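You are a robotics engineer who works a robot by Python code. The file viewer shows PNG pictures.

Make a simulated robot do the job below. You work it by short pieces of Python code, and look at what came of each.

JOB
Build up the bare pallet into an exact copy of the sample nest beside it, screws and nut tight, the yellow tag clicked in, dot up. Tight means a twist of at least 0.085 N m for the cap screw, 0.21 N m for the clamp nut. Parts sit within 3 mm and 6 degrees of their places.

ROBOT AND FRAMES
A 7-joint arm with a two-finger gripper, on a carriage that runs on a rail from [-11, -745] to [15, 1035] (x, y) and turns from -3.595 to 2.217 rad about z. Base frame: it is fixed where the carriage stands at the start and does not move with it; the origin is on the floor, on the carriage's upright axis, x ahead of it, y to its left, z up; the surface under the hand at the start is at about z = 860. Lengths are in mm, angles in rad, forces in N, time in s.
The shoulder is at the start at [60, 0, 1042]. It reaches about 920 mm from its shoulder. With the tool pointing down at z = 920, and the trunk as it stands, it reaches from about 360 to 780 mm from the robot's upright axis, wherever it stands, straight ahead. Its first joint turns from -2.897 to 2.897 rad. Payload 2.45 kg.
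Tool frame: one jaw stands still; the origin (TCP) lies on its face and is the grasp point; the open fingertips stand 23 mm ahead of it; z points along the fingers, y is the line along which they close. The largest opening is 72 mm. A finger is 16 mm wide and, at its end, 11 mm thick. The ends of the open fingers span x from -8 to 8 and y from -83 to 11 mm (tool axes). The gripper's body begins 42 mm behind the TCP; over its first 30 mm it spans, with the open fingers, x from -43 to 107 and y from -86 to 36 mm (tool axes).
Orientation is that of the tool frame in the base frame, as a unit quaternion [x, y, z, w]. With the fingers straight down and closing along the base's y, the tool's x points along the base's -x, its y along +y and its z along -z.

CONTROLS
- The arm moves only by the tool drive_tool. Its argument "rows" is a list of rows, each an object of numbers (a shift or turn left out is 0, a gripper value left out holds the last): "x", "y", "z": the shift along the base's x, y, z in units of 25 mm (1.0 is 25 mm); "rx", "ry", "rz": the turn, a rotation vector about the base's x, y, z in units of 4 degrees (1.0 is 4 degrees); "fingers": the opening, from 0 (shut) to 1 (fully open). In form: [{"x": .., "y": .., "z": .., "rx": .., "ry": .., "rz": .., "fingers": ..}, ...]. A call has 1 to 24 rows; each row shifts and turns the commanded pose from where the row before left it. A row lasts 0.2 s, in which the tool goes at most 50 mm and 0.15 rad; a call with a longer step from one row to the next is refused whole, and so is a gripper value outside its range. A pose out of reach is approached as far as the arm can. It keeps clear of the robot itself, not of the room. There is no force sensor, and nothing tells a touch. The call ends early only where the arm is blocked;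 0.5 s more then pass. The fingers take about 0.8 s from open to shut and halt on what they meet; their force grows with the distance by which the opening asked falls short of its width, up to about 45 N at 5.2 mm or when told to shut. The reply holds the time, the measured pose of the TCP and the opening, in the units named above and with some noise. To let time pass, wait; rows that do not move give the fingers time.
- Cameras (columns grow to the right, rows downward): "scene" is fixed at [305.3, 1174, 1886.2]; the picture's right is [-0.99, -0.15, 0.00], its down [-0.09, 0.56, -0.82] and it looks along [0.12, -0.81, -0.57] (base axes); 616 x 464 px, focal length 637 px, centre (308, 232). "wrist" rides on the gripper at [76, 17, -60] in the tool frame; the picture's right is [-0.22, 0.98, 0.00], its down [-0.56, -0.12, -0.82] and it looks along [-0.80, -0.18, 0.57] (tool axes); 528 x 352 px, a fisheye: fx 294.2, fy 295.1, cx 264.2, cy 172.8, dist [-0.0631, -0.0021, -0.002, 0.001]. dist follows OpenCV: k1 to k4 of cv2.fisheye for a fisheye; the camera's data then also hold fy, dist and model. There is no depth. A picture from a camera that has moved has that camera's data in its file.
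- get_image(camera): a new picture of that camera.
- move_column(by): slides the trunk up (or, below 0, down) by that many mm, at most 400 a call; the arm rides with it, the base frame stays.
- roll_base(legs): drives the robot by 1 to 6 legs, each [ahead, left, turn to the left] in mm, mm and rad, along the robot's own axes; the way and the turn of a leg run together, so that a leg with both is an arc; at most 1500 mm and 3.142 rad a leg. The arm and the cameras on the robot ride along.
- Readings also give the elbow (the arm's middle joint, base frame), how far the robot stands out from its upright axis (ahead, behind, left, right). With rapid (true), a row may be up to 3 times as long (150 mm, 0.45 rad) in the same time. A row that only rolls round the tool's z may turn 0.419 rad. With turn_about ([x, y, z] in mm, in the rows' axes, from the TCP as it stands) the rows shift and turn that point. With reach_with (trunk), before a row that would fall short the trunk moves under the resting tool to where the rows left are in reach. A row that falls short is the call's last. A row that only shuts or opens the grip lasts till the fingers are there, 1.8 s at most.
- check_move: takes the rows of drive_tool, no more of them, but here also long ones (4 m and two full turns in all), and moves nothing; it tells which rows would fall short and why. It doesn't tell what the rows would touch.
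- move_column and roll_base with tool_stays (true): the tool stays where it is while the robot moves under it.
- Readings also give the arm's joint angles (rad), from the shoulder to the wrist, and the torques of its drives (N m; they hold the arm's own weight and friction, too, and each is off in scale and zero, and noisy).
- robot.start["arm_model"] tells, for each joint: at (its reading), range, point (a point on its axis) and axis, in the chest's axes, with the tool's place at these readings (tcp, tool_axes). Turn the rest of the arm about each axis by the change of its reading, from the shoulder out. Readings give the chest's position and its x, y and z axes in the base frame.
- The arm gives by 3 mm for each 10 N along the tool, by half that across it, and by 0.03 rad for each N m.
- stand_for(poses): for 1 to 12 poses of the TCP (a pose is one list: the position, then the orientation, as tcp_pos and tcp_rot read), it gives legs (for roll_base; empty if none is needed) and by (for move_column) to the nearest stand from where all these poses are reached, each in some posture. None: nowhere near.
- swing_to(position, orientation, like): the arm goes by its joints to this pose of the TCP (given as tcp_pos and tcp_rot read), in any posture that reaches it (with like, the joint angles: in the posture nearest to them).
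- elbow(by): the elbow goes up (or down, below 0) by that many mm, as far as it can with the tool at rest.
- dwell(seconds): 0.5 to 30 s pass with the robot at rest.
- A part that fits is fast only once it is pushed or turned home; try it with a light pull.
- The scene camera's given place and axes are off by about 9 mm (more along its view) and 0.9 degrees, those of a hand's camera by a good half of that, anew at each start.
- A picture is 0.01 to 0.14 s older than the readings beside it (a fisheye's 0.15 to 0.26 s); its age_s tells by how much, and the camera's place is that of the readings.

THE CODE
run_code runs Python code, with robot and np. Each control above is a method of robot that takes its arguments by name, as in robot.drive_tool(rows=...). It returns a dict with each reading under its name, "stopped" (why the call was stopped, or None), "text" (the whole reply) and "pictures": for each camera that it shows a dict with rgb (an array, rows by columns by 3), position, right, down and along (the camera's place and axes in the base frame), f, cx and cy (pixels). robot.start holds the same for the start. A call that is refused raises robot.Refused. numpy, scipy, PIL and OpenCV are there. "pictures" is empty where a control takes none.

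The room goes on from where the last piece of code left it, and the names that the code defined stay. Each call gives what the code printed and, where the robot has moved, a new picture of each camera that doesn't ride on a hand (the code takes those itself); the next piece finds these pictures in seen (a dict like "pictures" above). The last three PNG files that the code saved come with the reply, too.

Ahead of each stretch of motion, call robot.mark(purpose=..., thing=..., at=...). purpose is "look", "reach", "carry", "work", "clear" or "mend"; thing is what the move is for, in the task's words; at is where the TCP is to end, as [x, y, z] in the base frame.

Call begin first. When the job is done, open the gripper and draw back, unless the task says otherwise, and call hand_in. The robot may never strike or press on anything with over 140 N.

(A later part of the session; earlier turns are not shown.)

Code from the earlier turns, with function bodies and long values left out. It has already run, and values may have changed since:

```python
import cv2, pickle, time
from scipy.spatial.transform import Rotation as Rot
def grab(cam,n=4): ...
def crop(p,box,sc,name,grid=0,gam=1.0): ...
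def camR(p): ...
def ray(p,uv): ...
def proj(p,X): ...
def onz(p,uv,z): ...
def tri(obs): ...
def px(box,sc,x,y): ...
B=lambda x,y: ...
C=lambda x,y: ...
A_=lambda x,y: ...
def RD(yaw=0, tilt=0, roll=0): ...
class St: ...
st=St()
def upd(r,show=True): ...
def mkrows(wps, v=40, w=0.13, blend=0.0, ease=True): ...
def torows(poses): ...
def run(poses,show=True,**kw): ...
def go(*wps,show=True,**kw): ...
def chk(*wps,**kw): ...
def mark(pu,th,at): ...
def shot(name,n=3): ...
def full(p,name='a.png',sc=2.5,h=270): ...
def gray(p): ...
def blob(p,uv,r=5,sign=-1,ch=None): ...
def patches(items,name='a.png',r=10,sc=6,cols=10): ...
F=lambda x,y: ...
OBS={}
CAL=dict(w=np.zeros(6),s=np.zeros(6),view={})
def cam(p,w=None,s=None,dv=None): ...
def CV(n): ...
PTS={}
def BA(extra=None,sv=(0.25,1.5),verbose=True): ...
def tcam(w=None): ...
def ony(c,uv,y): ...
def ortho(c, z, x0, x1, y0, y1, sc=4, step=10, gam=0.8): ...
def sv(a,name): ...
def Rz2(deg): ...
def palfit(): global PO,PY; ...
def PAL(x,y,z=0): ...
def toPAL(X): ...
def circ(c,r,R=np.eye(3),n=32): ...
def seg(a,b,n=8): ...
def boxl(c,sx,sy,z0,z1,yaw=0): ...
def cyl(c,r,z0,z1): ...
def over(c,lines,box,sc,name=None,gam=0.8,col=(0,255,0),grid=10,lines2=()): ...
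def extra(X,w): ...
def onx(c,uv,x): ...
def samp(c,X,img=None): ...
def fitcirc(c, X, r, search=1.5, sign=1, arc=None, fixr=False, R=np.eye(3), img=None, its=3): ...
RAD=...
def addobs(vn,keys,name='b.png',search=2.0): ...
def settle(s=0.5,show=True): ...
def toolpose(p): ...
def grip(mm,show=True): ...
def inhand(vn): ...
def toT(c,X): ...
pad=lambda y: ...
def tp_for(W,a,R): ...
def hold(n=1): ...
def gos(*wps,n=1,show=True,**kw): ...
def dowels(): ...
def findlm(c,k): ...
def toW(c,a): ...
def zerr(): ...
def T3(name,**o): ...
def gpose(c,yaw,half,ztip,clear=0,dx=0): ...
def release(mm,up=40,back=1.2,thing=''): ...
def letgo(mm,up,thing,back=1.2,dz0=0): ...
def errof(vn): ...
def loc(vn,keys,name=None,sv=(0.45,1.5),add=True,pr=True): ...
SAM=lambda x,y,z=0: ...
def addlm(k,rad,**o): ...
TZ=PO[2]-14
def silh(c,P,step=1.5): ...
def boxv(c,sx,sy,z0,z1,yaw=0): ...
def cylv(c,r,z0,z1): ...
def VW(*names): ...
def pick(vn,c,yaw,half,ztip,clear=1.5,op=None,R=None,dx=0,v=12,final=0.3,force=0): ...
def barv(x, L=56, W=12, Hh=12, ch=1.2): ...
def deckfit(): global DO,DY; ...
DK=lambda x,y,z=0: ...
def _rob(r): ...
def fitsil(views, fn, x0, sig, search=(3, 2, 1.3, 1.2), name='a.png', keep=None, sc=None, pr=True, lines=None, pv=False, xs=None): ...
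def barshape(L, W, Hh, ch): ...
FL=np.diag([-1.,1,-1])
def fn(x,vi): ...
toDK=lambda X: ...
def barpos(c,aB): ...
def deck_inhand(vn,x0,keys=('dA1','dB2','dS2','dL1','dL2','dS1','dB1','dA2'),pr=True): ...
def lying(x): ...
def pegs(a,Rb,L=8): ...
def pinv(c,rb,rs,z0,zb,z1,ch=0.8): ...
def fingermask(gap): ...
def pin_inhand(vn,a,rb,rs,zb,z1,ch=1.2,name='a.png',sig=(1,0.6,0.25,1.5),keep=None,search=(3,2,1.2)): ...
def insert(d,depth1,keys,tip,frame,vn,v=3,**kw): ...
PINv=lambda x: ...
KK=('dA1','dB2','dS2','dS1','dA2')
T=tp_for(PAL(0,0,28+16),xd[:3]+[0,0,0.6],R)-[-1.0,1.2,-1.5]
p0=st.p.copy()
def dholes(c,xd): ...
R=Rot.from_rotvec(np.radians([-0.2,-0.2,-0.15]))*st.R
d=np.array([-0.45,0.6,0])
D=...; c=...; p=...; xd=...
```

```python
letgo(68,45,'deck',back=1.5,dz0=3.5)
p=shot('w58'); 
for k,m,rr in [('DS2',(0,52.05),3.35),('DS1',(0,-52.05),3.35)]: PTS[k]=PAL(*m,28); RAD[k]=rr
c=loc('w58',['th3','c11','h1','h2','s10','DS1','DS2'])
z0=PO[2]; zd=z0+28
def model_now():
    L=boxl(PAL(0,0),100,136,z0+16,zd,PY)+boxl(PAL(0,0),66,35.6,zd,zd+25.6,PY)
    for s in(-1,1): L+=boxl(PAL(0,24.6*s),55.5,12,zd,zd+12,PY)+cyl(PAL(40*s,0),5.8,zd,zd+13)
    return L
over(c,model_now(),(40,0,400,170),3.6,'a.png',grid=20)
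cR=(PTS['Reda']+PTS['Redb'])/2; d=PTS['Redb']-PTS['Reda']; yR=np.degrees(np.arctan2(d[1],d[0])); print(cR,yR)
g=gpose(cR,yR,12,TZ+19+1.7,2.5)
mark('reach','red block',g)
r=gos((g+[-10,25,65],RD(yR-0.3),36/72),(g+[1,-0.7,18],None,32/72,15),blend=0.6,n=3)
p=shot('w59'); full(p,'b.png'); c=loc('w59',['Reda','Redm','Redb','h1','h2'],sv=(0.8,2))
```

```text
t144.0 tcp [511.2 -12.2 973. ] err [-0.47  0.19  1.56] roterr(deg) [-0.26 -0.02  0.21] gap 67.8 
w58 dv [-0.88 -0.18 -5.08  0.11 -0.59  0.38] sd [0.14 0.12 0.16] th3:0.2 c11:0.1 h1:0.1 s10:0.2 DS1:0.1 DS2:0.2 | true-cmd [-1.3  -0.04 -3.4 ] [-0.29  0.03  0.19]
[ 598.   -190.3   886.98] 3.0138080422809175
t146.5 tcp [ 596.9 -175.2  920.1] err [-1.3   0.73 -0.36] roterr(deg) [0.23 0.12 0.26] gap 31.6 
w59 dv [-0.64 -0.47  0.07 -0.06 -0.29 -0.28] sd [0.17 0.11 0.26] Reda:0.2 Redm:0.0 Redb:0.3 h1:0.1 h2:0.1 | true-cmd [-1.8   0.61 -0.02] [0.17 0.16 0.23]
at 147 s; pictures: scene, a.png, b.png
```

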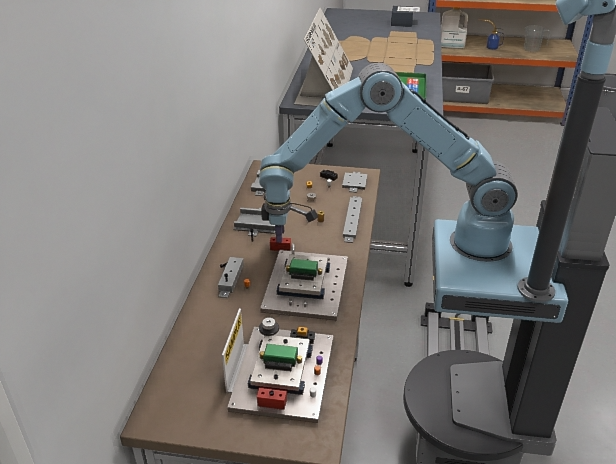

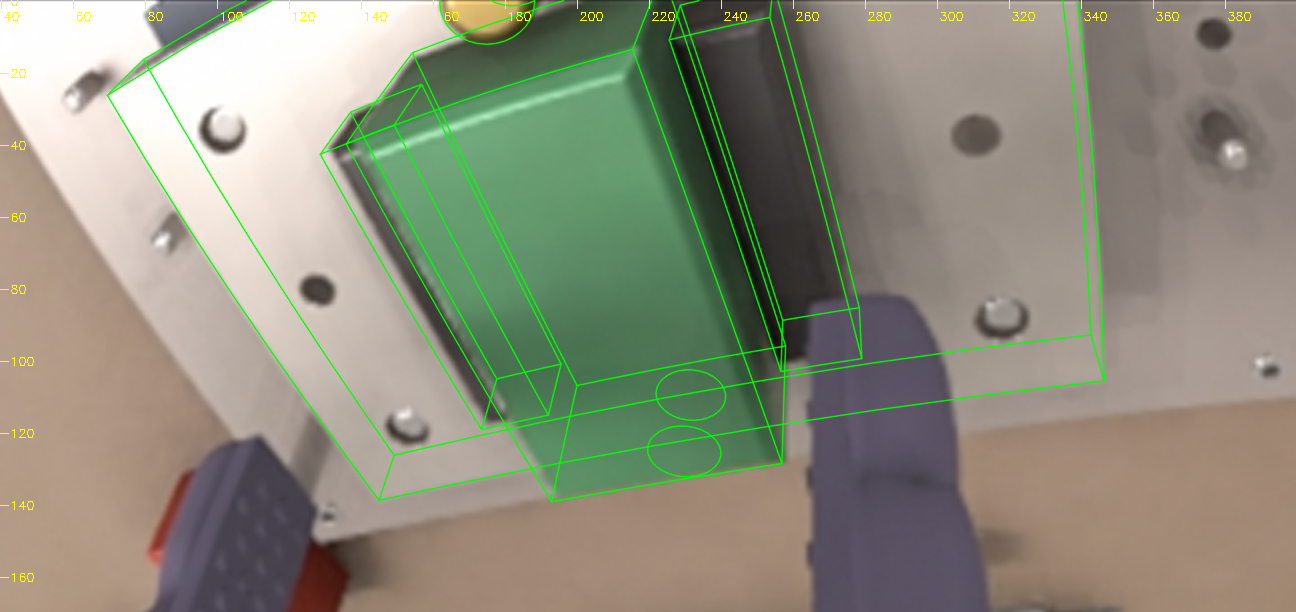

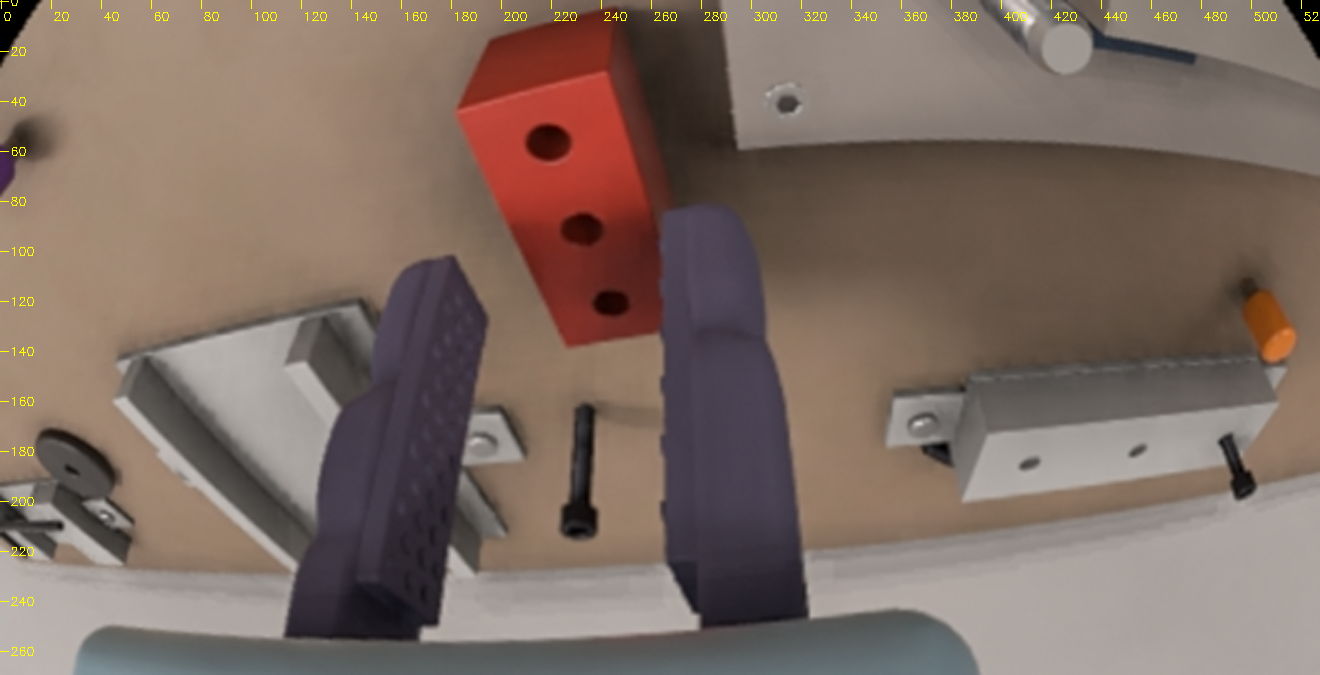

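```python
for k in [k for k in OBS if k[0]=='w58']: OBS.pop(k)
Hw=[fitcirc(c,PTS[k],3.3,1.2)[0] for k in('Reda','Redm','Redb')]; cR=(Hw[0]+Hw[2])/2; d=Hw[2]-Hw[0]; yR=np.degrees(np.arctan2(d[1],d[0])); print(cR,yR,np.linalg.norm(d))
pick('w59',cR[:2],yR,12,TZ+19+1.7,clear=1.6,final=0.3)
p=shot('w60'); c=loc('w60',['h1','h2']); a=toT(c,cR); print(a)
h=inhand('w60'); H=[fitcirc(h,[a[0]+s,-12.4,a[2]],3.3,1.5)[0] for s in(18,0,-18)]; print(H)
if 21.5<st.gap<25:
    aR=(H[0]+H[2])/2+[0,0,28]; R=RD(PY-0.3); T=tp_for(PAL(0,95.2,14),aR,R)-[-1.0,0.5,0.5]
    mark('carry','red block',T-[0,0,14])
    p0=st.p.copy()
    r=gos((p0+[0,0,40],None,None,25),([p0[0]-5,p0[1]+20,982],None),([T[0]+5,T[1]-5,982],R),(T+[0,0,25],R,None,25),(T,R,None,12),blend=0.6,n=3)
    p=shot('w61'); c=loc('w61',['DS1','DS2','c11','s10','h1','h2'],'b.png',sv=(0.6,2)); full(p)
    h=inhand('w61'); H=[fitcirc(h,X,3.3,1.2)[0] for X in H]; print(H)
    print([toPAL(toW(c,X+[0,0,28])) for X in H])
```

```text
[ 598.01 -190.27  886.98] 3.2989271560099502 35.98148764902871
t148.4 tcp [ 596.9 -177.9  902.7] err [-2.17  0.11  0.22] roterr(deg) [0.11 0.23 0.41] gap 22.9 
w60 dv [ 0.18 -0.21 -0.06 -0.09  0.03 -0.6 ] sd [0.39 0.28 0.26] h1:0.1 h2:0.1 | true-cmd [-1.56 -0.46  0.82] [0.08 0.23 0.3 ]
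[  0.14 -11.84  16.3 ]
[array([ 17.96, -12.31,  16.3 ]), array([ -0.14, -12.31,  16.3 ]), array([-18.45, -12.35,  16.3 ])]
t151.8 tcp [510.8  63.8 931.5] err [-2.41  0.27  0.94] roterr(deg) [0.   0.   0.41] gap 22.9 
w61 dv [ 0.32  0.97 -0.07  0.36 -0.1   0.44] sd [0.21 0.25 0.26] DS2:0.0 s10:0.1 | true-cmd [-1.52  1.11  0.55] [-0.05  0.01  0.42]
[array([ 17.93, -12.28,  16.3 ]), array([ -0.15, -12.24,  16.3 ]), array([-18.37, -12.34,  16.3 ])]
[array([-18.63,  95.77,  14.06]), array([-0.54, 95.86, 14.06]), array([17.68, 95.79, 14.05])]
at 152 s; pictures: scene, b.png, a.png
```

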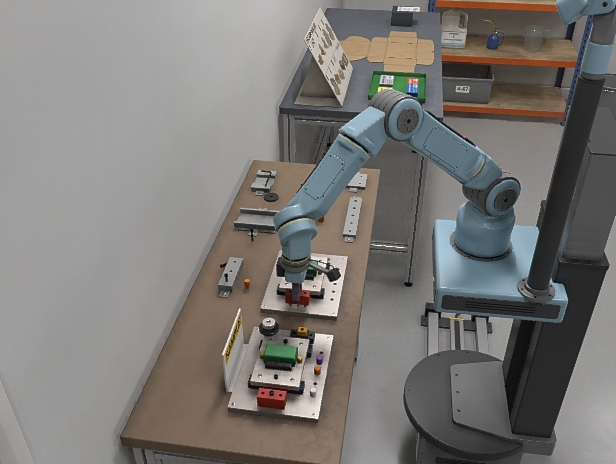

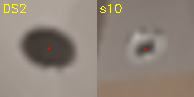

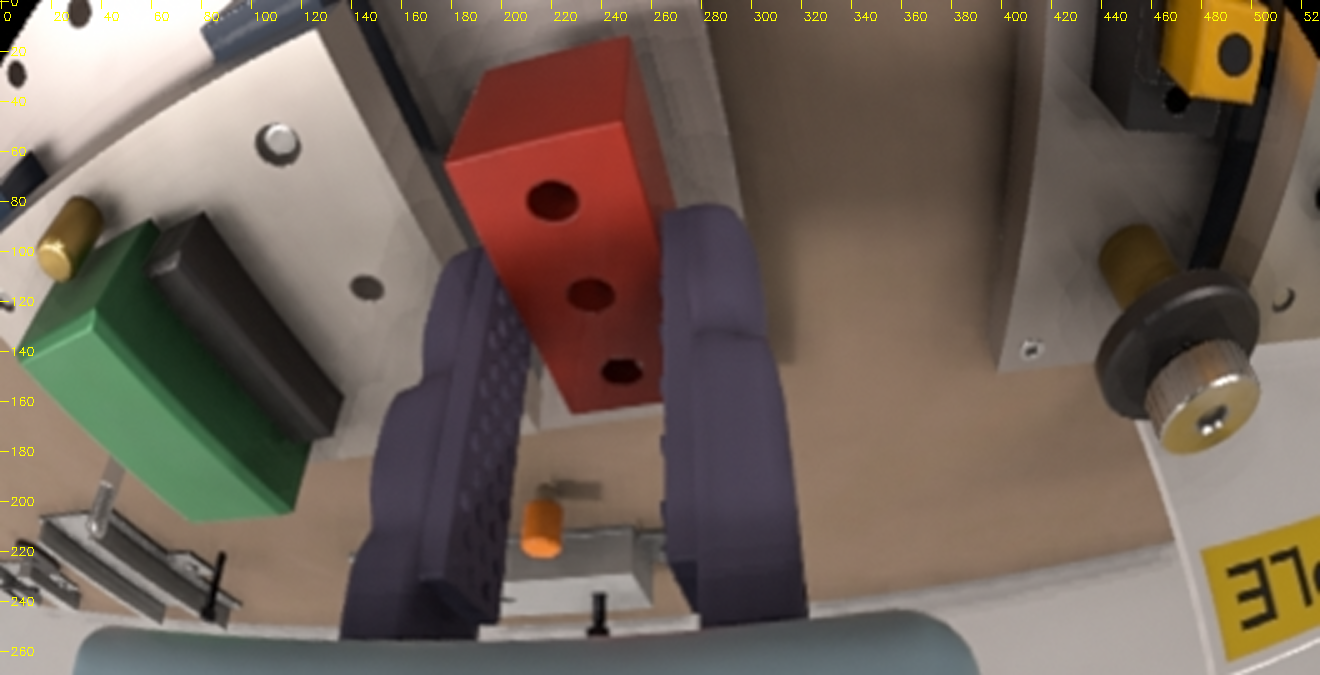

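```python
RAD['stag']=4
K2=['DS1','DS2','c11','s10','stag','ph3','ph4','ph2']
c=loc('w61',K2,None,sv=(0.6,2)); aR=(H[0]+H[2])/2+[0,0,28]; b=toPAL(toW(c,aR)); print(b)
c,b=insert(np.array([0,95.2,0])-b,b[2]-5,K2,aR,toPAL,'w62',v=3,sv=(0.6,2))
if b[2]<6.8:
    gos((st.p+[0,0,-b[2]-1],None),v=4,n=2)
    p=shot('w63'); c=loc('w63',K2,add=False,sv=(0.6,2)); print(toPAL(toW(c,aR))); full(p)
```

```text
w61 dv [ 0.59  0.86 -0.14 -0.93  1.69  0.17] sd [0.11 0.16 0.11] DS2:0.4 s10:0.5 stag:0.1 ph2:0.3 | true-cmd [-1.25  0.99  0.48] [-0.12  0.11  0.4 ]
[-0.28 95.61 14.  ]
t153.5 tcp [512.2  64.2 922.4] err [-1.29  1.08  0.84] roterr(deg) [0.   0.   0.41] gap 22.9 
w62 dv [ 0.   -0.09 -0.74 -0.67  2.11 -0.28] sd [0.09 0.15 0.11] DS2:0.4 s10:0.3 stag:0.1 ph3:0.3 | true-cmd [-0.98  0.63  0.72] [-0.07  0.14  0.41]
tip at [ 0.26 94.88  5.23]
t154.6 tcp [513.   64.3 917.5] err [-0.49  1.18  2.17] roterr(deg) [-0.11  0.12  0.41] gap 22.9 
w63 dv [-0.47 -0.43 -0.47 -0.46  1.15 -0.11] sd [0.08 0.14 0.1 ] DS2:0.3 s10:0.5 stag:0.1 ph3:0.2 | true-cmd [-0.82  1.23  1.58] [-0.09  0.26  0.35]
[ 0.31 95.47 -0.14]
at 155 s; pictures: scene, a.png
```

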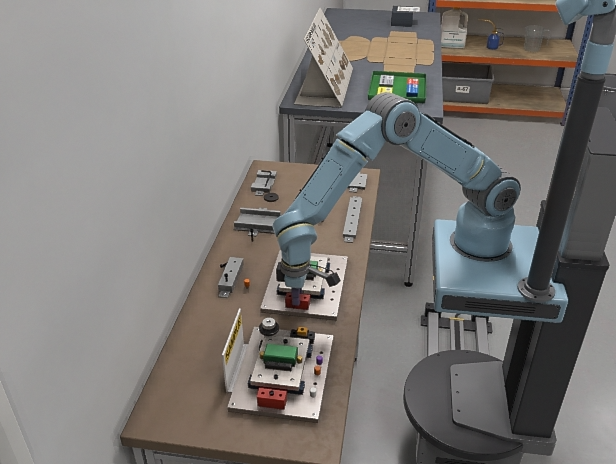

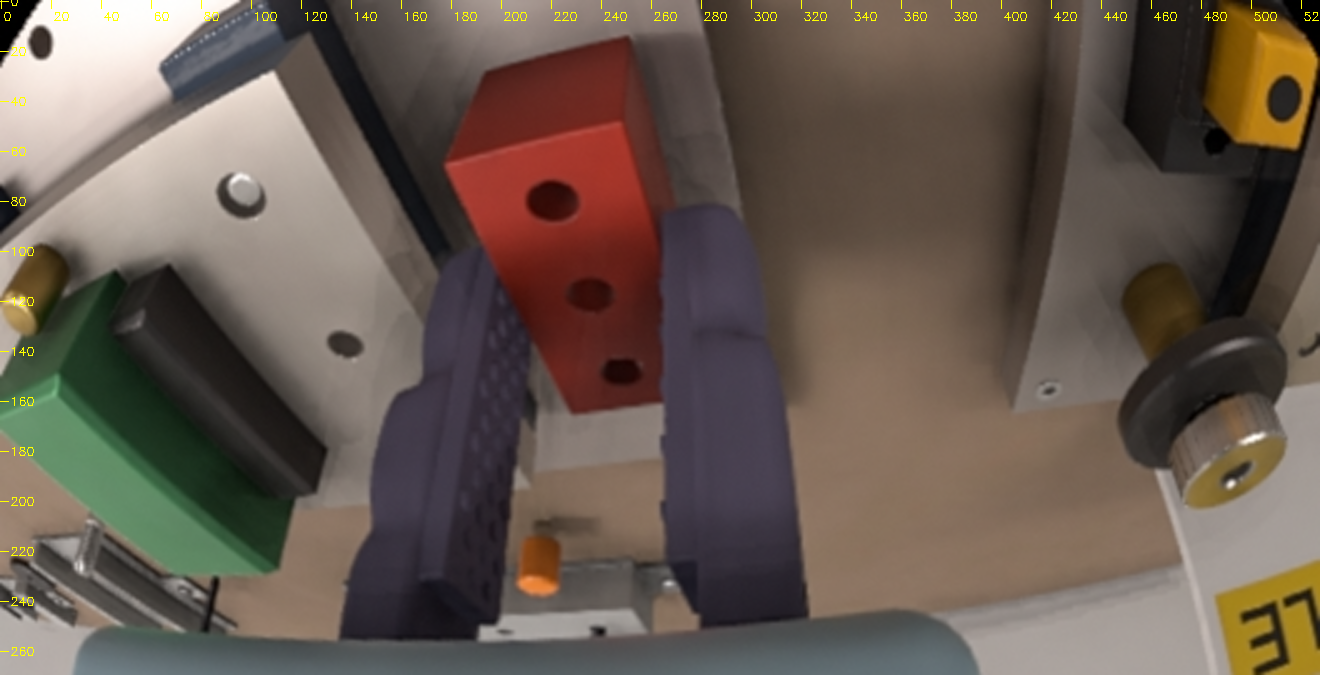

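```python
def scrv(c,z0,L=34,rs=2.5,rh=4.25,hh=5): return pinv(c,rh,rs,z0,L,L+hh,0.5)
for vn in ['w49','w46']: CAL['view'].pop(vn,None)
xs=fitsil(VW('w59','w39','w17','w10'),lambda x:scrv(x,TZ+x[6],*x[2:6]),[681.7,-211.8,34,2.5,4.25,5,0],[2,2,3,.5,.5,1,0.3],name='a.png',search=(3,2,1.2))
xh=fitsil(VW('w59','w12','w4','w1'),lambda x:pinv(x,xs[4],xs[3],x[2]-xs[5]-14,14,14+xs[5],0.5),[701.6,-6.6,900.5],[2,2,3],name='b.png',search=(3,2,1.2),keep=lambda vi,X,uv,N:X[:,2]>886)
print(xh[2]-TZ,PTS['h2'][2]-TZ)
def clampv(x): 
    c=x[:2]; z=PO[2]
    return [cylv(c,x[2],z,z+x[3]),cylv(c,x[4],z+x[3],z+x[3]+x[5]),cylv(c,x[6],z+x[3]+x[5],z+x[3]+x[5]+x[7])]
xc=fitsil(VW('w61','w3','w2'),clampv,[*SAM(44,-87)[:2],9,28,22,7,14,15],[2,2,1,2,2,2,2,2],name='c.png',search=(4,3,2,1.2)); print(toPAL([xc[0],xc[1],0])-[0,300.2,0])
```

```text
fit [ 681.29 -211.77   33.34    2.85    4.66    6.05    0.14] sd [0.06 0.04 0.46 0.04 0.08 0.42 0.29] rms 0.21
fit [701.06  -6.51 901.85] sd [0.45 0.28 0.28] rms 0.16
43.09047597927099 22.245864292565557
fit [558.23 170.3    9.74  29.06  22.83   5.35  14.3   15.51] sd [0.17 0.16 0.15 0.25 0.14 0.34 0.13 0.23] rms 0.18
[  44.15  -85.69 -872.76]
at 155 s; pictures: a.png, b.png, c.png
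```

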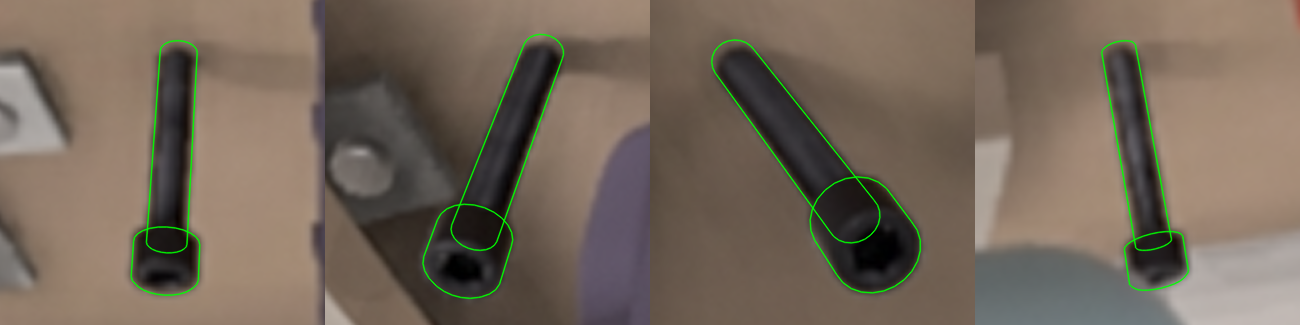

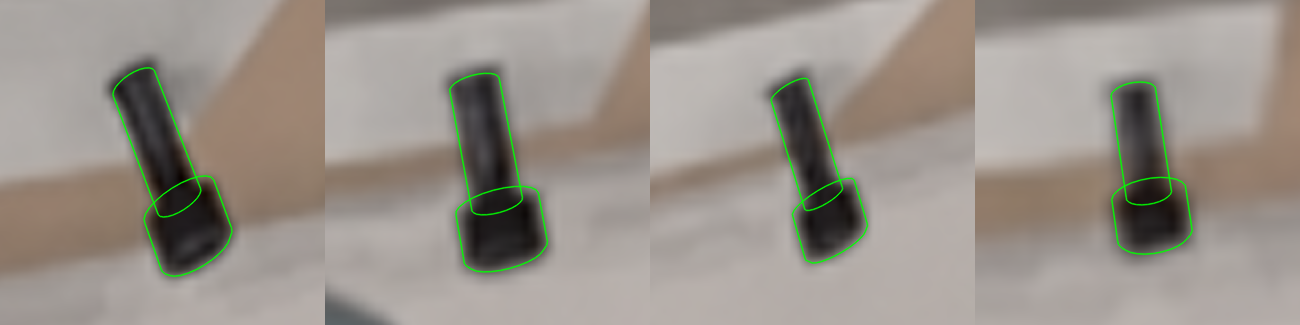

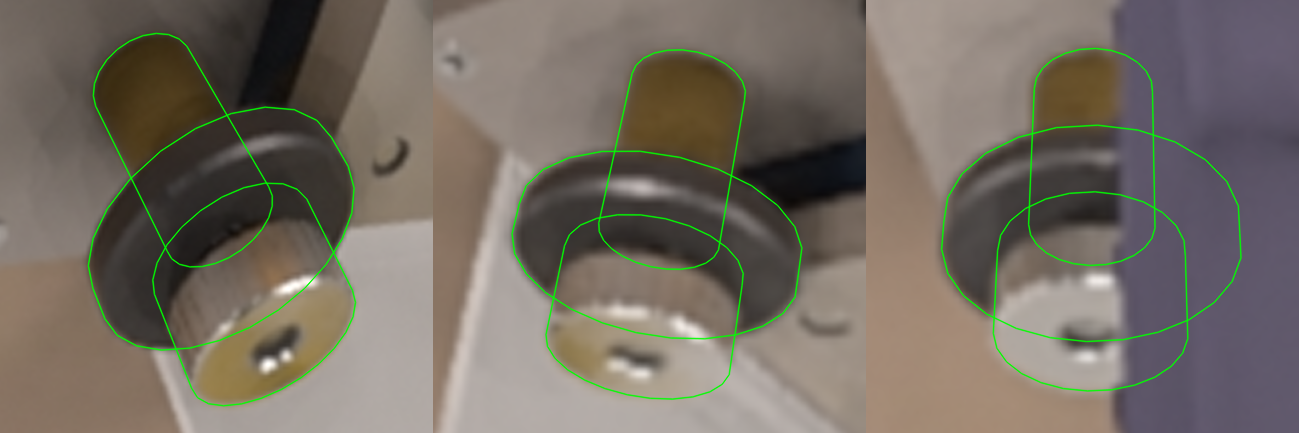

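```python
letgo(28,38,'red block',back=1.5,dz0=1.5)
HR=4.3
g=gpose(xh,0,HR,xh[2]-6.3+1.7,3)
mark('reach','cap screw in the holder',g); chk((g,RD(0)))
r=gos((st.p+[60,-5,8],None,24/72),(g+[-20,5,40],RD(-0.4),18/72),(g+[1.2,-0.7,12],None,18/72,12),blend=0.7,n=3)
p=shot('w64'); full(p,'b.png'); c=loc('w64',['h1','h2'])
SV=lambda x:pinv(x,4.55,2.75,x[2]-19.6,14,19.6,0.6)
xh=fitsil(VW('w64','w59','w12'),SV,xh,[2,2,1],name='a.png',search=(3,2,1.2),keep=lambda vi,X,uv,N:X[:,2]>886,sc=300); print(toT(c,xh))
```

```text
t156.2 tcp [511.9  65.3 956.7] err [-1.62  0.68  1.87] roterr(deg) [-0.11  0.12  0.41] gap 28.1 
every row is in reach
t158.7 tcp [700.5   0.6 934. ] err [-1.76 -0.09  1.75] roterr(deg) [0.   0.11 0.17] gap 17.9 
w64 dv [ 0.26 -0.2   0.15 -0.35 -0.14  0.57] sd [0.22 0.22 0.32] h1:0.1 h2:0.1 | true-cmd [-0.85 -0.9   1.56] [-0.05  0.11  0.2 ]
fit [700.65  -6.9  902.8 ] sd [0.19 0.09 0.27] rms 0.22
[ 0.67 -6.67 31.02]
at 159 s; pictures: scene, b.png, a.png
```

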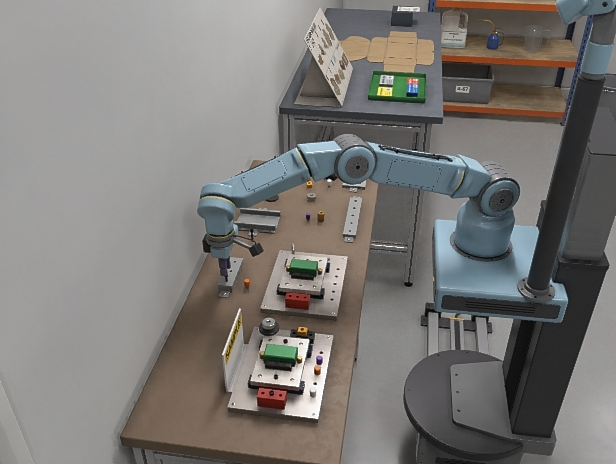

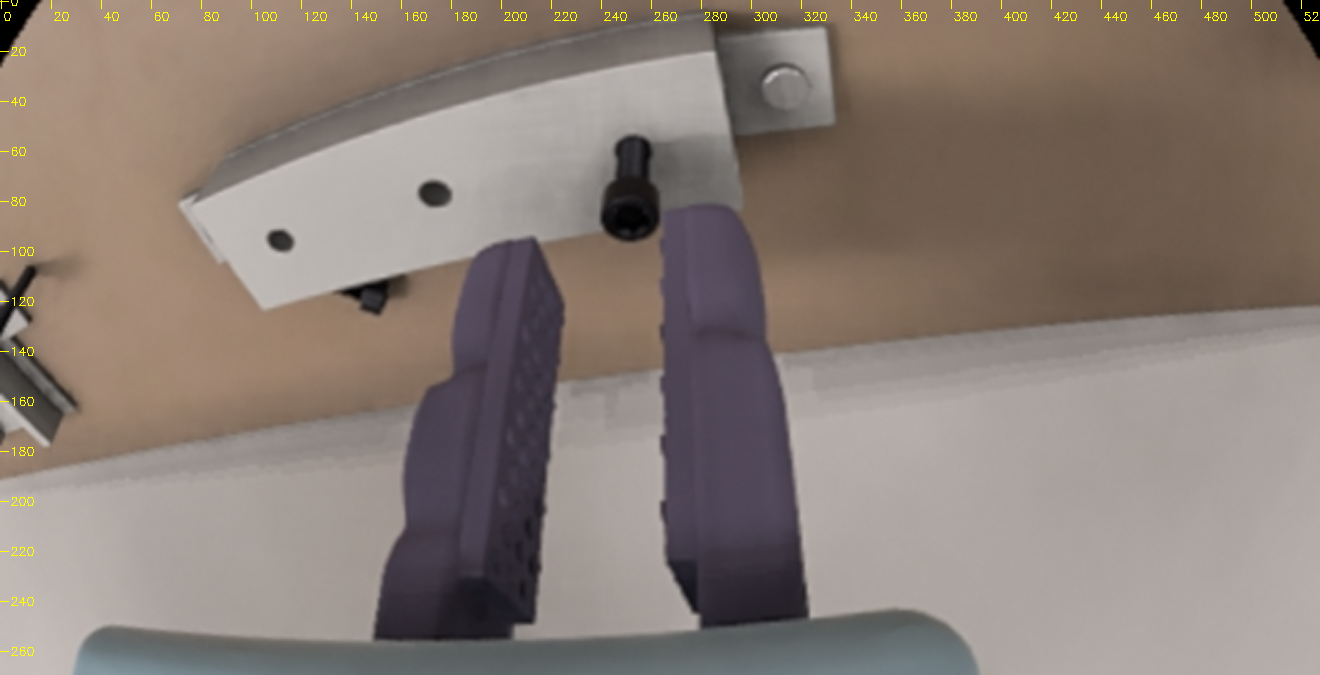

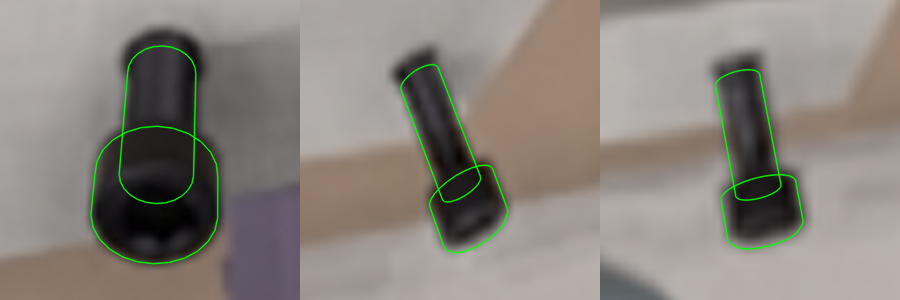

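```python
SL=38.6
pick('w64',xh[:2],0,HR,xh[2]-0.3-6.5+1.7,clear=1.5,final=0.2,v=6)
p=shot('w65'); c=loc('w65',['h1','h2']); aH=toT(c,[xh[0],xh[1],xh[2]-0.3]); print(aH)
def screw_inhand(vn,aH,name='a.png',sig=(0.7,0.5,0.25,2,1.0),tiptrim=0,R0_=None):
    # aH: head top centre in the tool frame; returns head, tip
    R0_=Rot.identity() if R0_ is None else R0_
    def rot(x): return Rot.from_euler('yx',[x[3],x[4]],degrees=True)*R0_
    def fn(x): return [rot(x).apply((P-[0,0,SL+0.25])@FL)+x[:3] for P in pinv([0,0],4.5,2.72,-0.1,SL-5.2,SL+0.35,0.6)]
    x=fitsil([(inhand(vn),-1)],fn,[*aH,0,0],sig,name=name,sc=450,search=(3,2,1.2),keep=(lambda vi,X,uv,N:np.linalg.norm(X-aH,axis=1)<SL-tiptrim) if tiptrim else None)
    return x[:3],x[:3]+rot(x).apply([0,0,SL]),rot(x)
if 5.5<st.gap<9.5:
    aH[1]=-4.3; a=aH+[0,0,SL]; R=RD(PY-0.3); T=tp_for(PAL(0,95.2,28+5),a,R)-[-1.0,0.9,0.7]
    mark('carry','cap screw for the red block',T-[0,0,33])
    p0=st.p.copy()
    r=gos((p0+[0,0,25],None,None,12),(p0+[0,0,45],None,None,25),(T+[25,0,14],R),(T+[0,0,9],R,None,20),(T,R,None,8),blend=0.5,n=3)
    PTS['RS']=PAL(0,95.2,28.2); PTS['RSa']=PAL(-18,95.2,28.2); PTS['RSb']=PAL(18,95.2,28.2); RAD.update(RS=3.3,RSa=3.3,RSb=3.3)
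    p=shot('w66'); c=loc('w66',['DS2','s10','stag','RSa','h1','h2'],'b.png',add=False,sv=(0.6,2)); full(p,'c.png')
    hd,tip,Rs=screw_inhand('w66',aH); print(hd,tip,toPAL(toW(c,hd)),toPAL(toW(c,tip)),st.q)
```

```text
t160.7 tcp [699.3  -0.1 919.2] err [-2.2   0.81  0.06] roterr(deg) [-0.11  0.11  0.49] gap 8.5 
w65 dv [ 0.3  -0.49  0.25 -0.2  -0.12  0.32] sd [0.24 0.23 0.31] h1:0.1 h2:0.1 | true-cmd [-1.08 -0.01  1.  ] [-0.15  0.09  0.41]
[-0.23 -5.94 17.65]
t163.6 tcp [511.   56.7 963.2] err [-2.05  1.6   1.89] roterr(deg) [-0.11  0.12  0.18] gap 7.7 
w66 dv [ 0.84 -0.64  0.45  0.28 -0.81 -0.51] sd [0.18 0.16 0.28] DS2:0.1 s10:0.2 RSa:0.1 | true-cmd [-0.55  0.03  1.81] [-0.06  0.07  0.25]
fit [-0.4  -5.02 17.55 -0.85  0.3 ] sd [0.29 0.13 0.23 0.73 0.33] rms 0.26
[-0.4  -5.02 17.55] [-0.98 -5.22 56.15] [ 0.63 93.6  72.81] [ 1.16 93.36 34.22] [-0.52  0.72  0.17  1.56 -0.42  1.03  0.48]
at 164 s; pictures: scene, b.png, c.png, a.png
```

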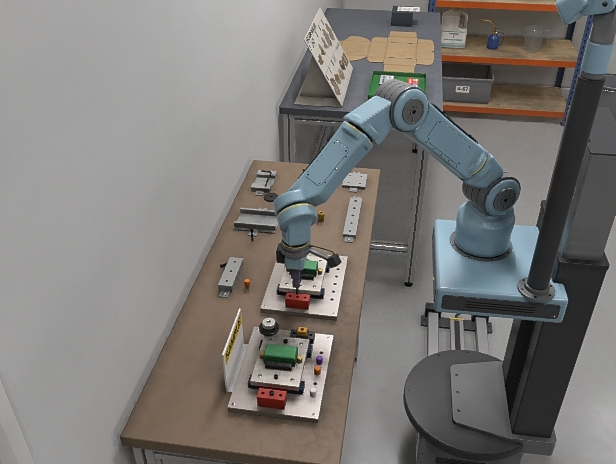

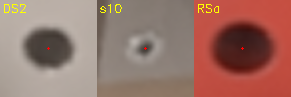

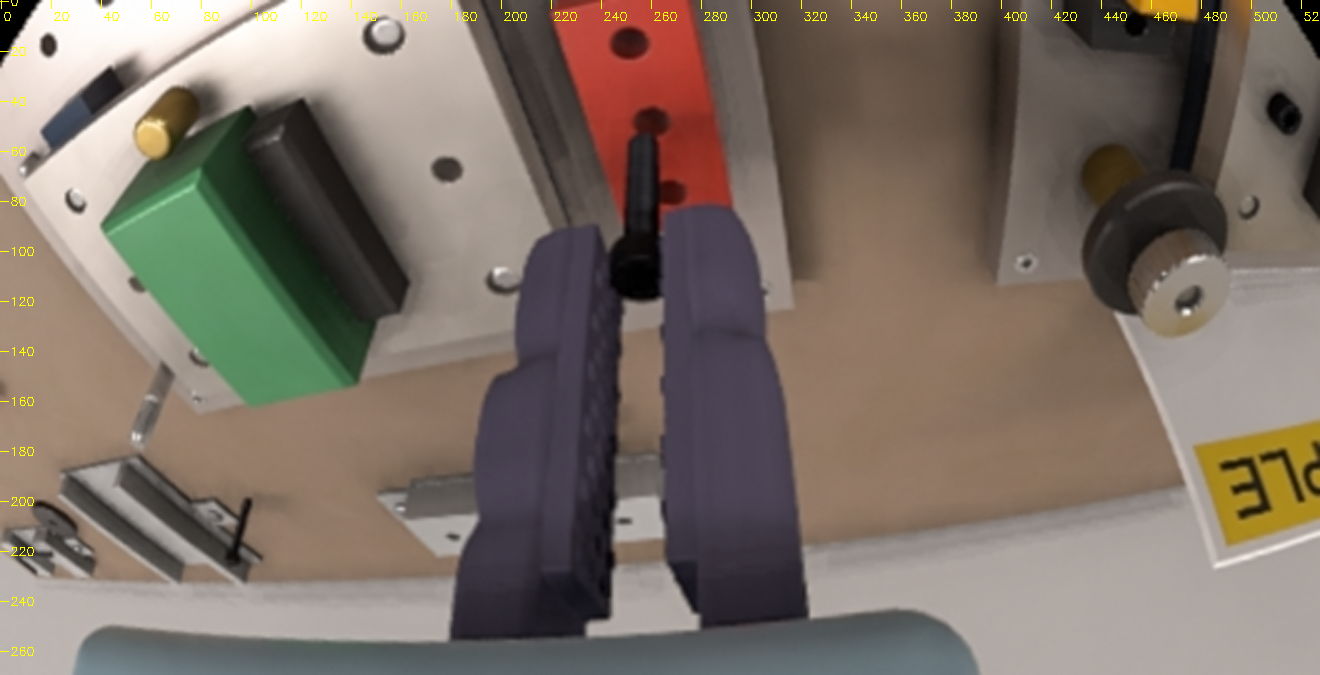

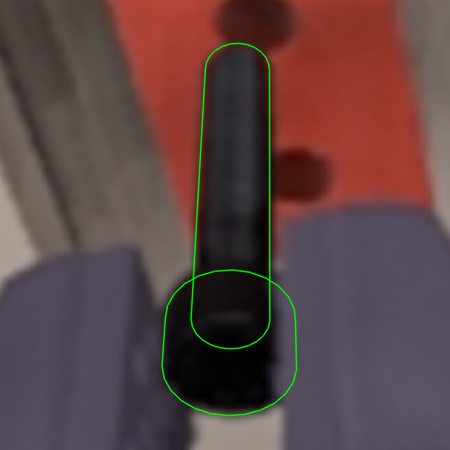

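```python
KS=['DS2','s10','stag','RSa','h1','h2']
aH=np.array([-0.4,-4.9,17.55]); aT=np.array([-0.9,-5.1,56.15])
b=toPAL(toW(c,aT)); d=Rz2(PY)@(np.array([0,95.2,0])-b)
c,b=insert(d,b[2]-22,KS,aT,toPAL,'w67',v=4,sv=(0.6,2))
if b[2]<24:
    d=Rz2(PY)@(np.array([0,95.2,0])-b)*0.7
    gos((st.p+[d[0],d[1],-b[2]-2.5],None),v=6,n=3); print(st.tau)
    p=shot('w68'); c=loc('w68',KS,add=False,sv=(0.6,2)); print(toPAL(toW(c,aT))); crop(p,(190,40,330,150),6,'a.png',gam=0.6)
print(st.r['text'])
```

```text
t165.3 tcp [510.6  57.1 949.7] err [-1.39  0.26  0.6 ] roterr(deg) [-0.11  0.12  0.18] gap 7.7 
w67 dv [-0.22  0.04 -0.36  0.79  0.78  0.16] sd [0.18 0.14 0.26] DS2:0.2 s10:0.3 RSa:0.2 | true-cmd [-1.47  0.43  0.98] [-0.05  0.1   0.22]
tip at [-0.96 95.58 21.17]
t167.0 tcp [511.6  57.6 928.9] err [-1.06  1.04  3.47] roterr(deg) [0.   0.11 0.29] gap 7.7 
[  0.63 -21.46   1.12  -6.06  -0.05   0.11   0.  ]
w68 dv [ 0.33 -0.21 -0.73  0.1  -0.11 -0.67] sd [0.11 0.1  0.13] DS2:0.3 s10:0.3 stag:0.1 RSa:0.3 | true-cmd [-1.07  0.22  3.36] [-0.    0.09  0.27]
[ 0.13 95.16 -0.12]
clock: 167.0
tcp_pos: [511.6, 57.6, 928.9]
tcp_rot: [0.008, 1.0, 0.0, -0.001]
finger_gap: 7.7
joint angles: [-0.531, 0.766, 0.161, 1.581, -0.401, 0.941, 0.522]
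joint torques: [0.63, -21.46, 1.12, -6.06, -0.05, 0.11, 0.0]
elbow: [318.7, -118.0, 1308.1]
joints allow a turn about the tool's z of: [4.363, -4.014]
trunk travel left (down, up): [-525.0, 65.0]
robot x, y, heading: [-0.0, -279.8, 0.001]
stands out: [577.0, 228.0, 1527.0, 677.0]
chest position: [-3.9, -280.6, 1040.8]
chest axes: [[1.0, 0.0029, 0.0002], [-0.0029, 1.0, 0.0001], [-0.0002, -0.0001, 1.0]]
at 167 s; pictures: scene, a.png
```

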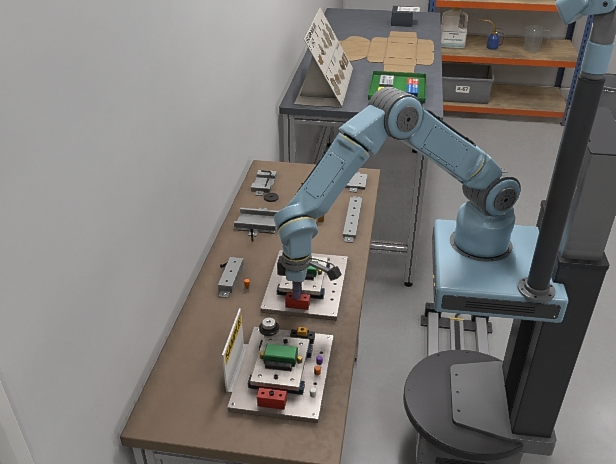

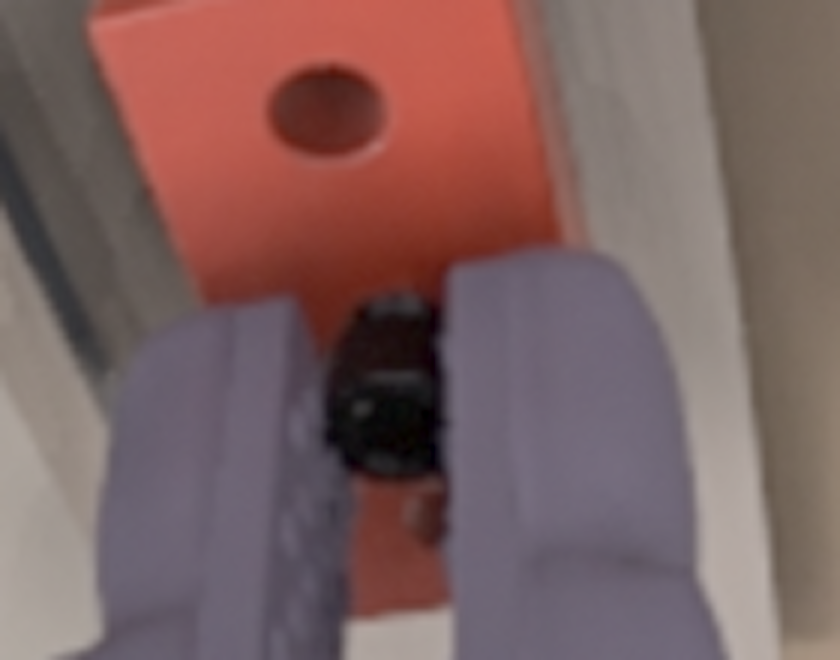

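```python
def turn(ang,dz=0,ax=(0,-4.7,0),w=0.4,f=None,pre=(),post=(),show=True,dxy=(0,0)):
    # ang in rad about base z (negative = clockwise from above); pre/post: list of (dz,fingers mm)
    n=max(1,int(np.ceil(abs(ang)/w+0.6))); sp=np.ones(n)
    if n>2: sp[0]=sp[-1]=0.7
    sp/=sp.sum(); off=st.R.apply(ax); piv=st.p+off; rows=[]; ff=st.f
    for z,g_ in pre:
        ff=g_/72; rows.append(dict(z=z/25,fingers=ff)); piv=piv+[0,0,z]
    if f is not None: ff=f/72
    for s in sp: rows.append(dict(x=float(dxy[0]*s/25),y=float(dxy[1]*s/25),z=float(dz*s/25),rz=float(np.degrees(ang*s)/4),fingers=ff))
    piv=piv+[dxy[0],dxy[1],dz]
    for z,g_ in post:
        ff=ff if g_ is None else g_/72; rows.append(dict(z=z/25,fingers=ff)); piv=piv+[0,0,z]
    try: r=robot.drive_tool(rows=rows,turn_about=[float(x) for x in off])
    except robot.Refused as ex:
        if not getattr(st,'said',0): print('refused:',ex); st.said=1
        r=robot.drive_tool(rows=rows,turn_about=[float(x) for x in off],rapid=True)
    st.R=Rot.from_rotvec([0,0,ang])*st.R; st.p=piv-st.R.apply(ax); st.f=ff
    upd(r,show)
    if r['stopped']: print(r['text'])
    return r
mark('work','cap screw of the red block',st.p)
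r=turn(-2.25,0.5,post=[(0,None)]*2); print(st.q,st.tau)
p=shot('w69'); full(p)
```

```text
t168.9 tcp [514.5  49.  927.4] err [-1.65  0.17  1.47] roterr(deg) [0.46 0.09 0.44] gap 8.5 
[-0.89  0.8  -0.43  1.59  0.16  0.98  2.3 ] [  1.43 -22.49  -3.66  -6.86   0.01  -0.39   0.03]
at 169 s; pictures: scene, a.png
```

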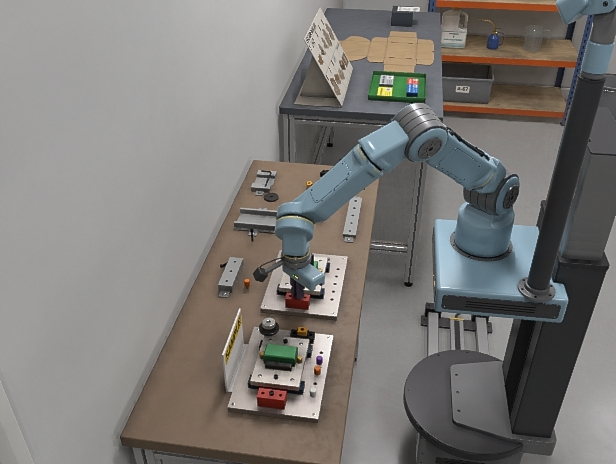

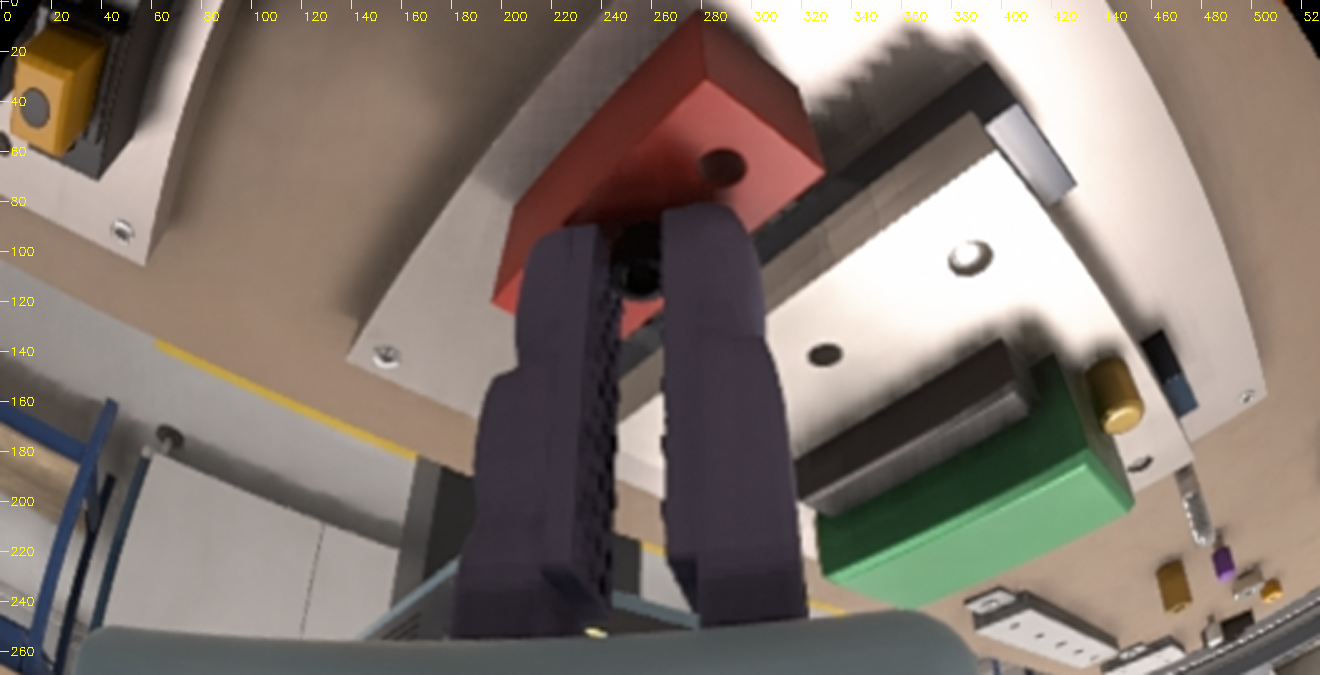

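```python
PTS['c01']=PAL(-82,108,1.5) if 'c01' not in PTS else PTS['c01']
print([ (k,toPAL(PTS[k])) for k in('c11','c10','s00','s10')])
PTS['c01']=PAL(-toPAL(PTS['c11'])[0],toPAL(PTS['c11'])[1],toPAL(PTS['c11'])[2])
KS=['DS2','s10','s00','stag','RSa','RSb','c01','c11','c10','ph1','ph2','ph3','ph4','ph5','sph1','h1','h2']
c=loc('w69',KS,'b.png',add=False,sv=(0.6,2)); print(toPAL(toW(c,aH)),toPAL(toW(c,aT)))
crop(p,(210,60,310,140),7,'a.png',gam=0.5)
```

```text
[('c11', array([ 77.75, 109.15,   1.13])), ('c10', array([  77.73, -109.26,    1.03])), ('s00', array([-87.99, 191.42,   0.64])), ('s10', array([ 77.68, 191.24,   1.12]))]
w69 dv [ 1.3   0.75  0.44  0.21 -1.44  9.42] sd [0.12 0.22 0.13] DS2:0.0 s00:0.3 stag:0.1 c10:1.1 | true-cmd [-0.06  0.23  2.5 ] [0.41 0.02 0.93]
[-0.16 95.47 38.14] [-0.64 95.48 -0.46]
at 169 s; pictures: b.png, a.png
```

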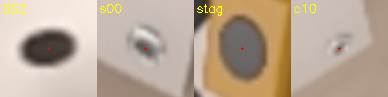

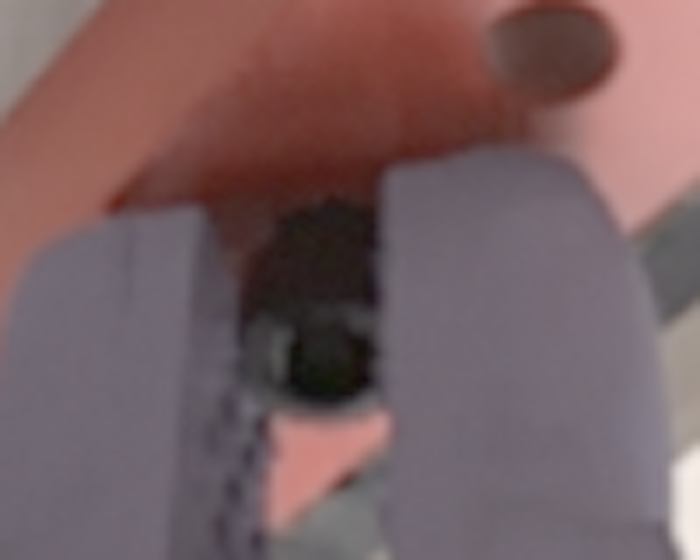

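```python
def yawnow(): return st.yaw
st.yaw=-2.25
def stroke_rows(ang,dz,f,w=0.4,z_pre=0,z_post=0):
    n=max(1,int(np.ceil(abs(ang)/w+0.6))); sp=np.ones(n)
    if n>2: sp[0]=sp[-1]=0.7
    sp/=sp.sum(); rows=[dict(z=float(dz*s/25),rz=float(np.degrees(ang*s)/4),fingers=f/72) for s in sp]
    for i,w_ in((0,0.5),(1,0.5)): rows[i]['z']+=z_pre*w_/25; rows[-1-i]['z']+=z_post*w_/25
    return rows
def about(rows,ax,show=True):
    off=st.R.apply(ax); piv=st.p+off; ang=0
    for r_ in rows: piv=piv+25*np.array([r_.get('x',0),r_.get('y',0),r_.get('z',0)]); ang+=np.radians(4*r_.get('rz',0))
    r=robot.drive_tool(rows=rows,turn_about=[float(x) for x in off])
    st.R=Rot.from_rotvec([0,0,ang])*st.R; st.p=piv-st.R.apply(ax); st.f=rows[-1]['fingers']; st.yaw+=ang
    upd(r,show)
    if r['stopped']: print(r['text'])
    return r
def row(d=(0,0,0),f=None): return dict(x=float(d[0]/25),y=float(d[1]/25),z=float(d[2]/25),fingers=float(st.f if f is None else f/72))
AX=np.array([-0.2,-4.8,0])
about(stroke_rows(-1.0,-0.1,0),AX); print(st.q,st.tau)
def wind_back(to,op=14,back=2.6,up=1.5,lift=0,n=3):
    # open, back the fixed jaw off, turn about the screw's axis
    ax=AX-[0,back,0]; sh=st.R.apply([0,back,0])
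    r0=row(sh*0.3+[0,0,up],op); r1=row(sh*0.7,op)
    # pivot is chosen so that it lands on the screw's axis after the shift
    rows=[r0,r1]+stroke_rows(to-st.yaw,0,op,z_pre=lift,z_post=-lift)
    rows+=[row(f=op)]*min(n,24-len(rows))
    return about(rows,ax)
wind_back(3.2); print(st.q,st.tau)
p=shot('w70'); c=loc('w70',KS,'b.png',add=False,sv=(0.8,5)); full(p); print(toT(c,PAL(0,95.2,38)))
```

```text
t170.2 tcp [509.9  48.6 928.7] err [-2.03  1.62  2.87] roterr(deg) [ 0.1  -0.24  0.66] gap 8.5 
[-1.15  0.95 -0.89  1.61  0.52  1.19  2.92] [  2.61 -20.98  -6.67  -5.96  -0.01  -0.38   0.  ]
Traceback (most recent call last):
  File "code76", line 29, in <module>
    wind_back(3.2); print(st.q,st.tau)
    ~~~~~~~~~^^^^^
  File "code76", line 28, in wind_back
    return about(rows,ax)
  File "code76", line 13, in about
    r=robot.drive_tool(rows=rows,turn_about=[float(x) for x in off])
Refused: row 3 steps farther than a row can; nothing moved
at 170 s; pictures: scene
```

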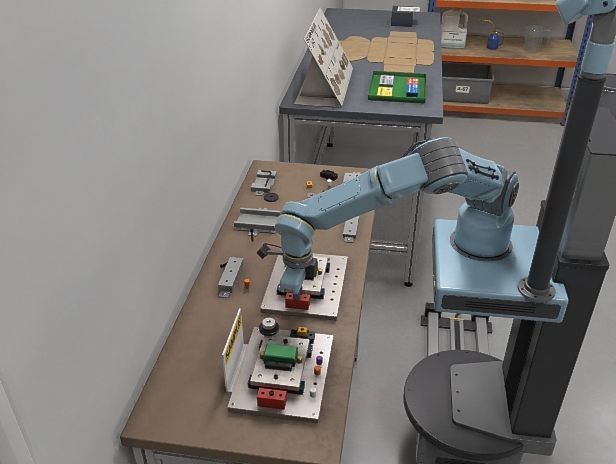

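```python
def about(rows,ax,show=True):
    off=st.R.apply(ax); piv=st.p+off; ang=0
    for r_ in rows: piv=piv+25*np.array([r_.get('x',0),r_.get('y',0),r_.get('z',0)]); ang+=np.radians(4*r_.get('rz',0))
    try: r=robot.drive_tool(rows=rows,turn_about=[float(x) for x in off])
    except robot.Refused: r=robot.drive_tool(rows=rows,turn_about=[float(x) for x in off],rapid=True)
    if r['stopped']: print(r['text'])
    st.R=Rot.from_rotvec([0,0,ang])*st.R; st.p=piv-st.R.apply(ax); st.f=rows[-1]['fingers']; st.yaw+=ang
    upd(r,show); return r
wind_back(3.1); print(st.q,st.tau)
p=shot('w70'); c=loc('w70',KS,'b.png',add=False,sv=(0.8,5)); full(p); print(toT(c,PAL(0,95.2,38)))
```

```text
t174.7 tcp [511.   44.7 928.9] err [-1.09  0.33  1.57] roterr(deg) [ 0.11 -0.23  0.16] gap 14.3 
[-0.23  0.83  0.61  1.61 -0.86  1.03 -2.28] [  0.2  -22.47   5.16  -6.92   0.16  -0.08   0.07]
w70 dv [ 1.76  0.72  0.32 -1.96 -2.97  2.24] sd [0.15 0.07 0.17] DS2:0.1 s10:0.1 stag:0.0 RSb:0.1 | true-cmd [ 1.13 -0.74  1.33] [-0.04 -0.4   0.34]
[-1.62 -8.01 17.88]
at 175 s; pictures: scene, b.png, a.png
```

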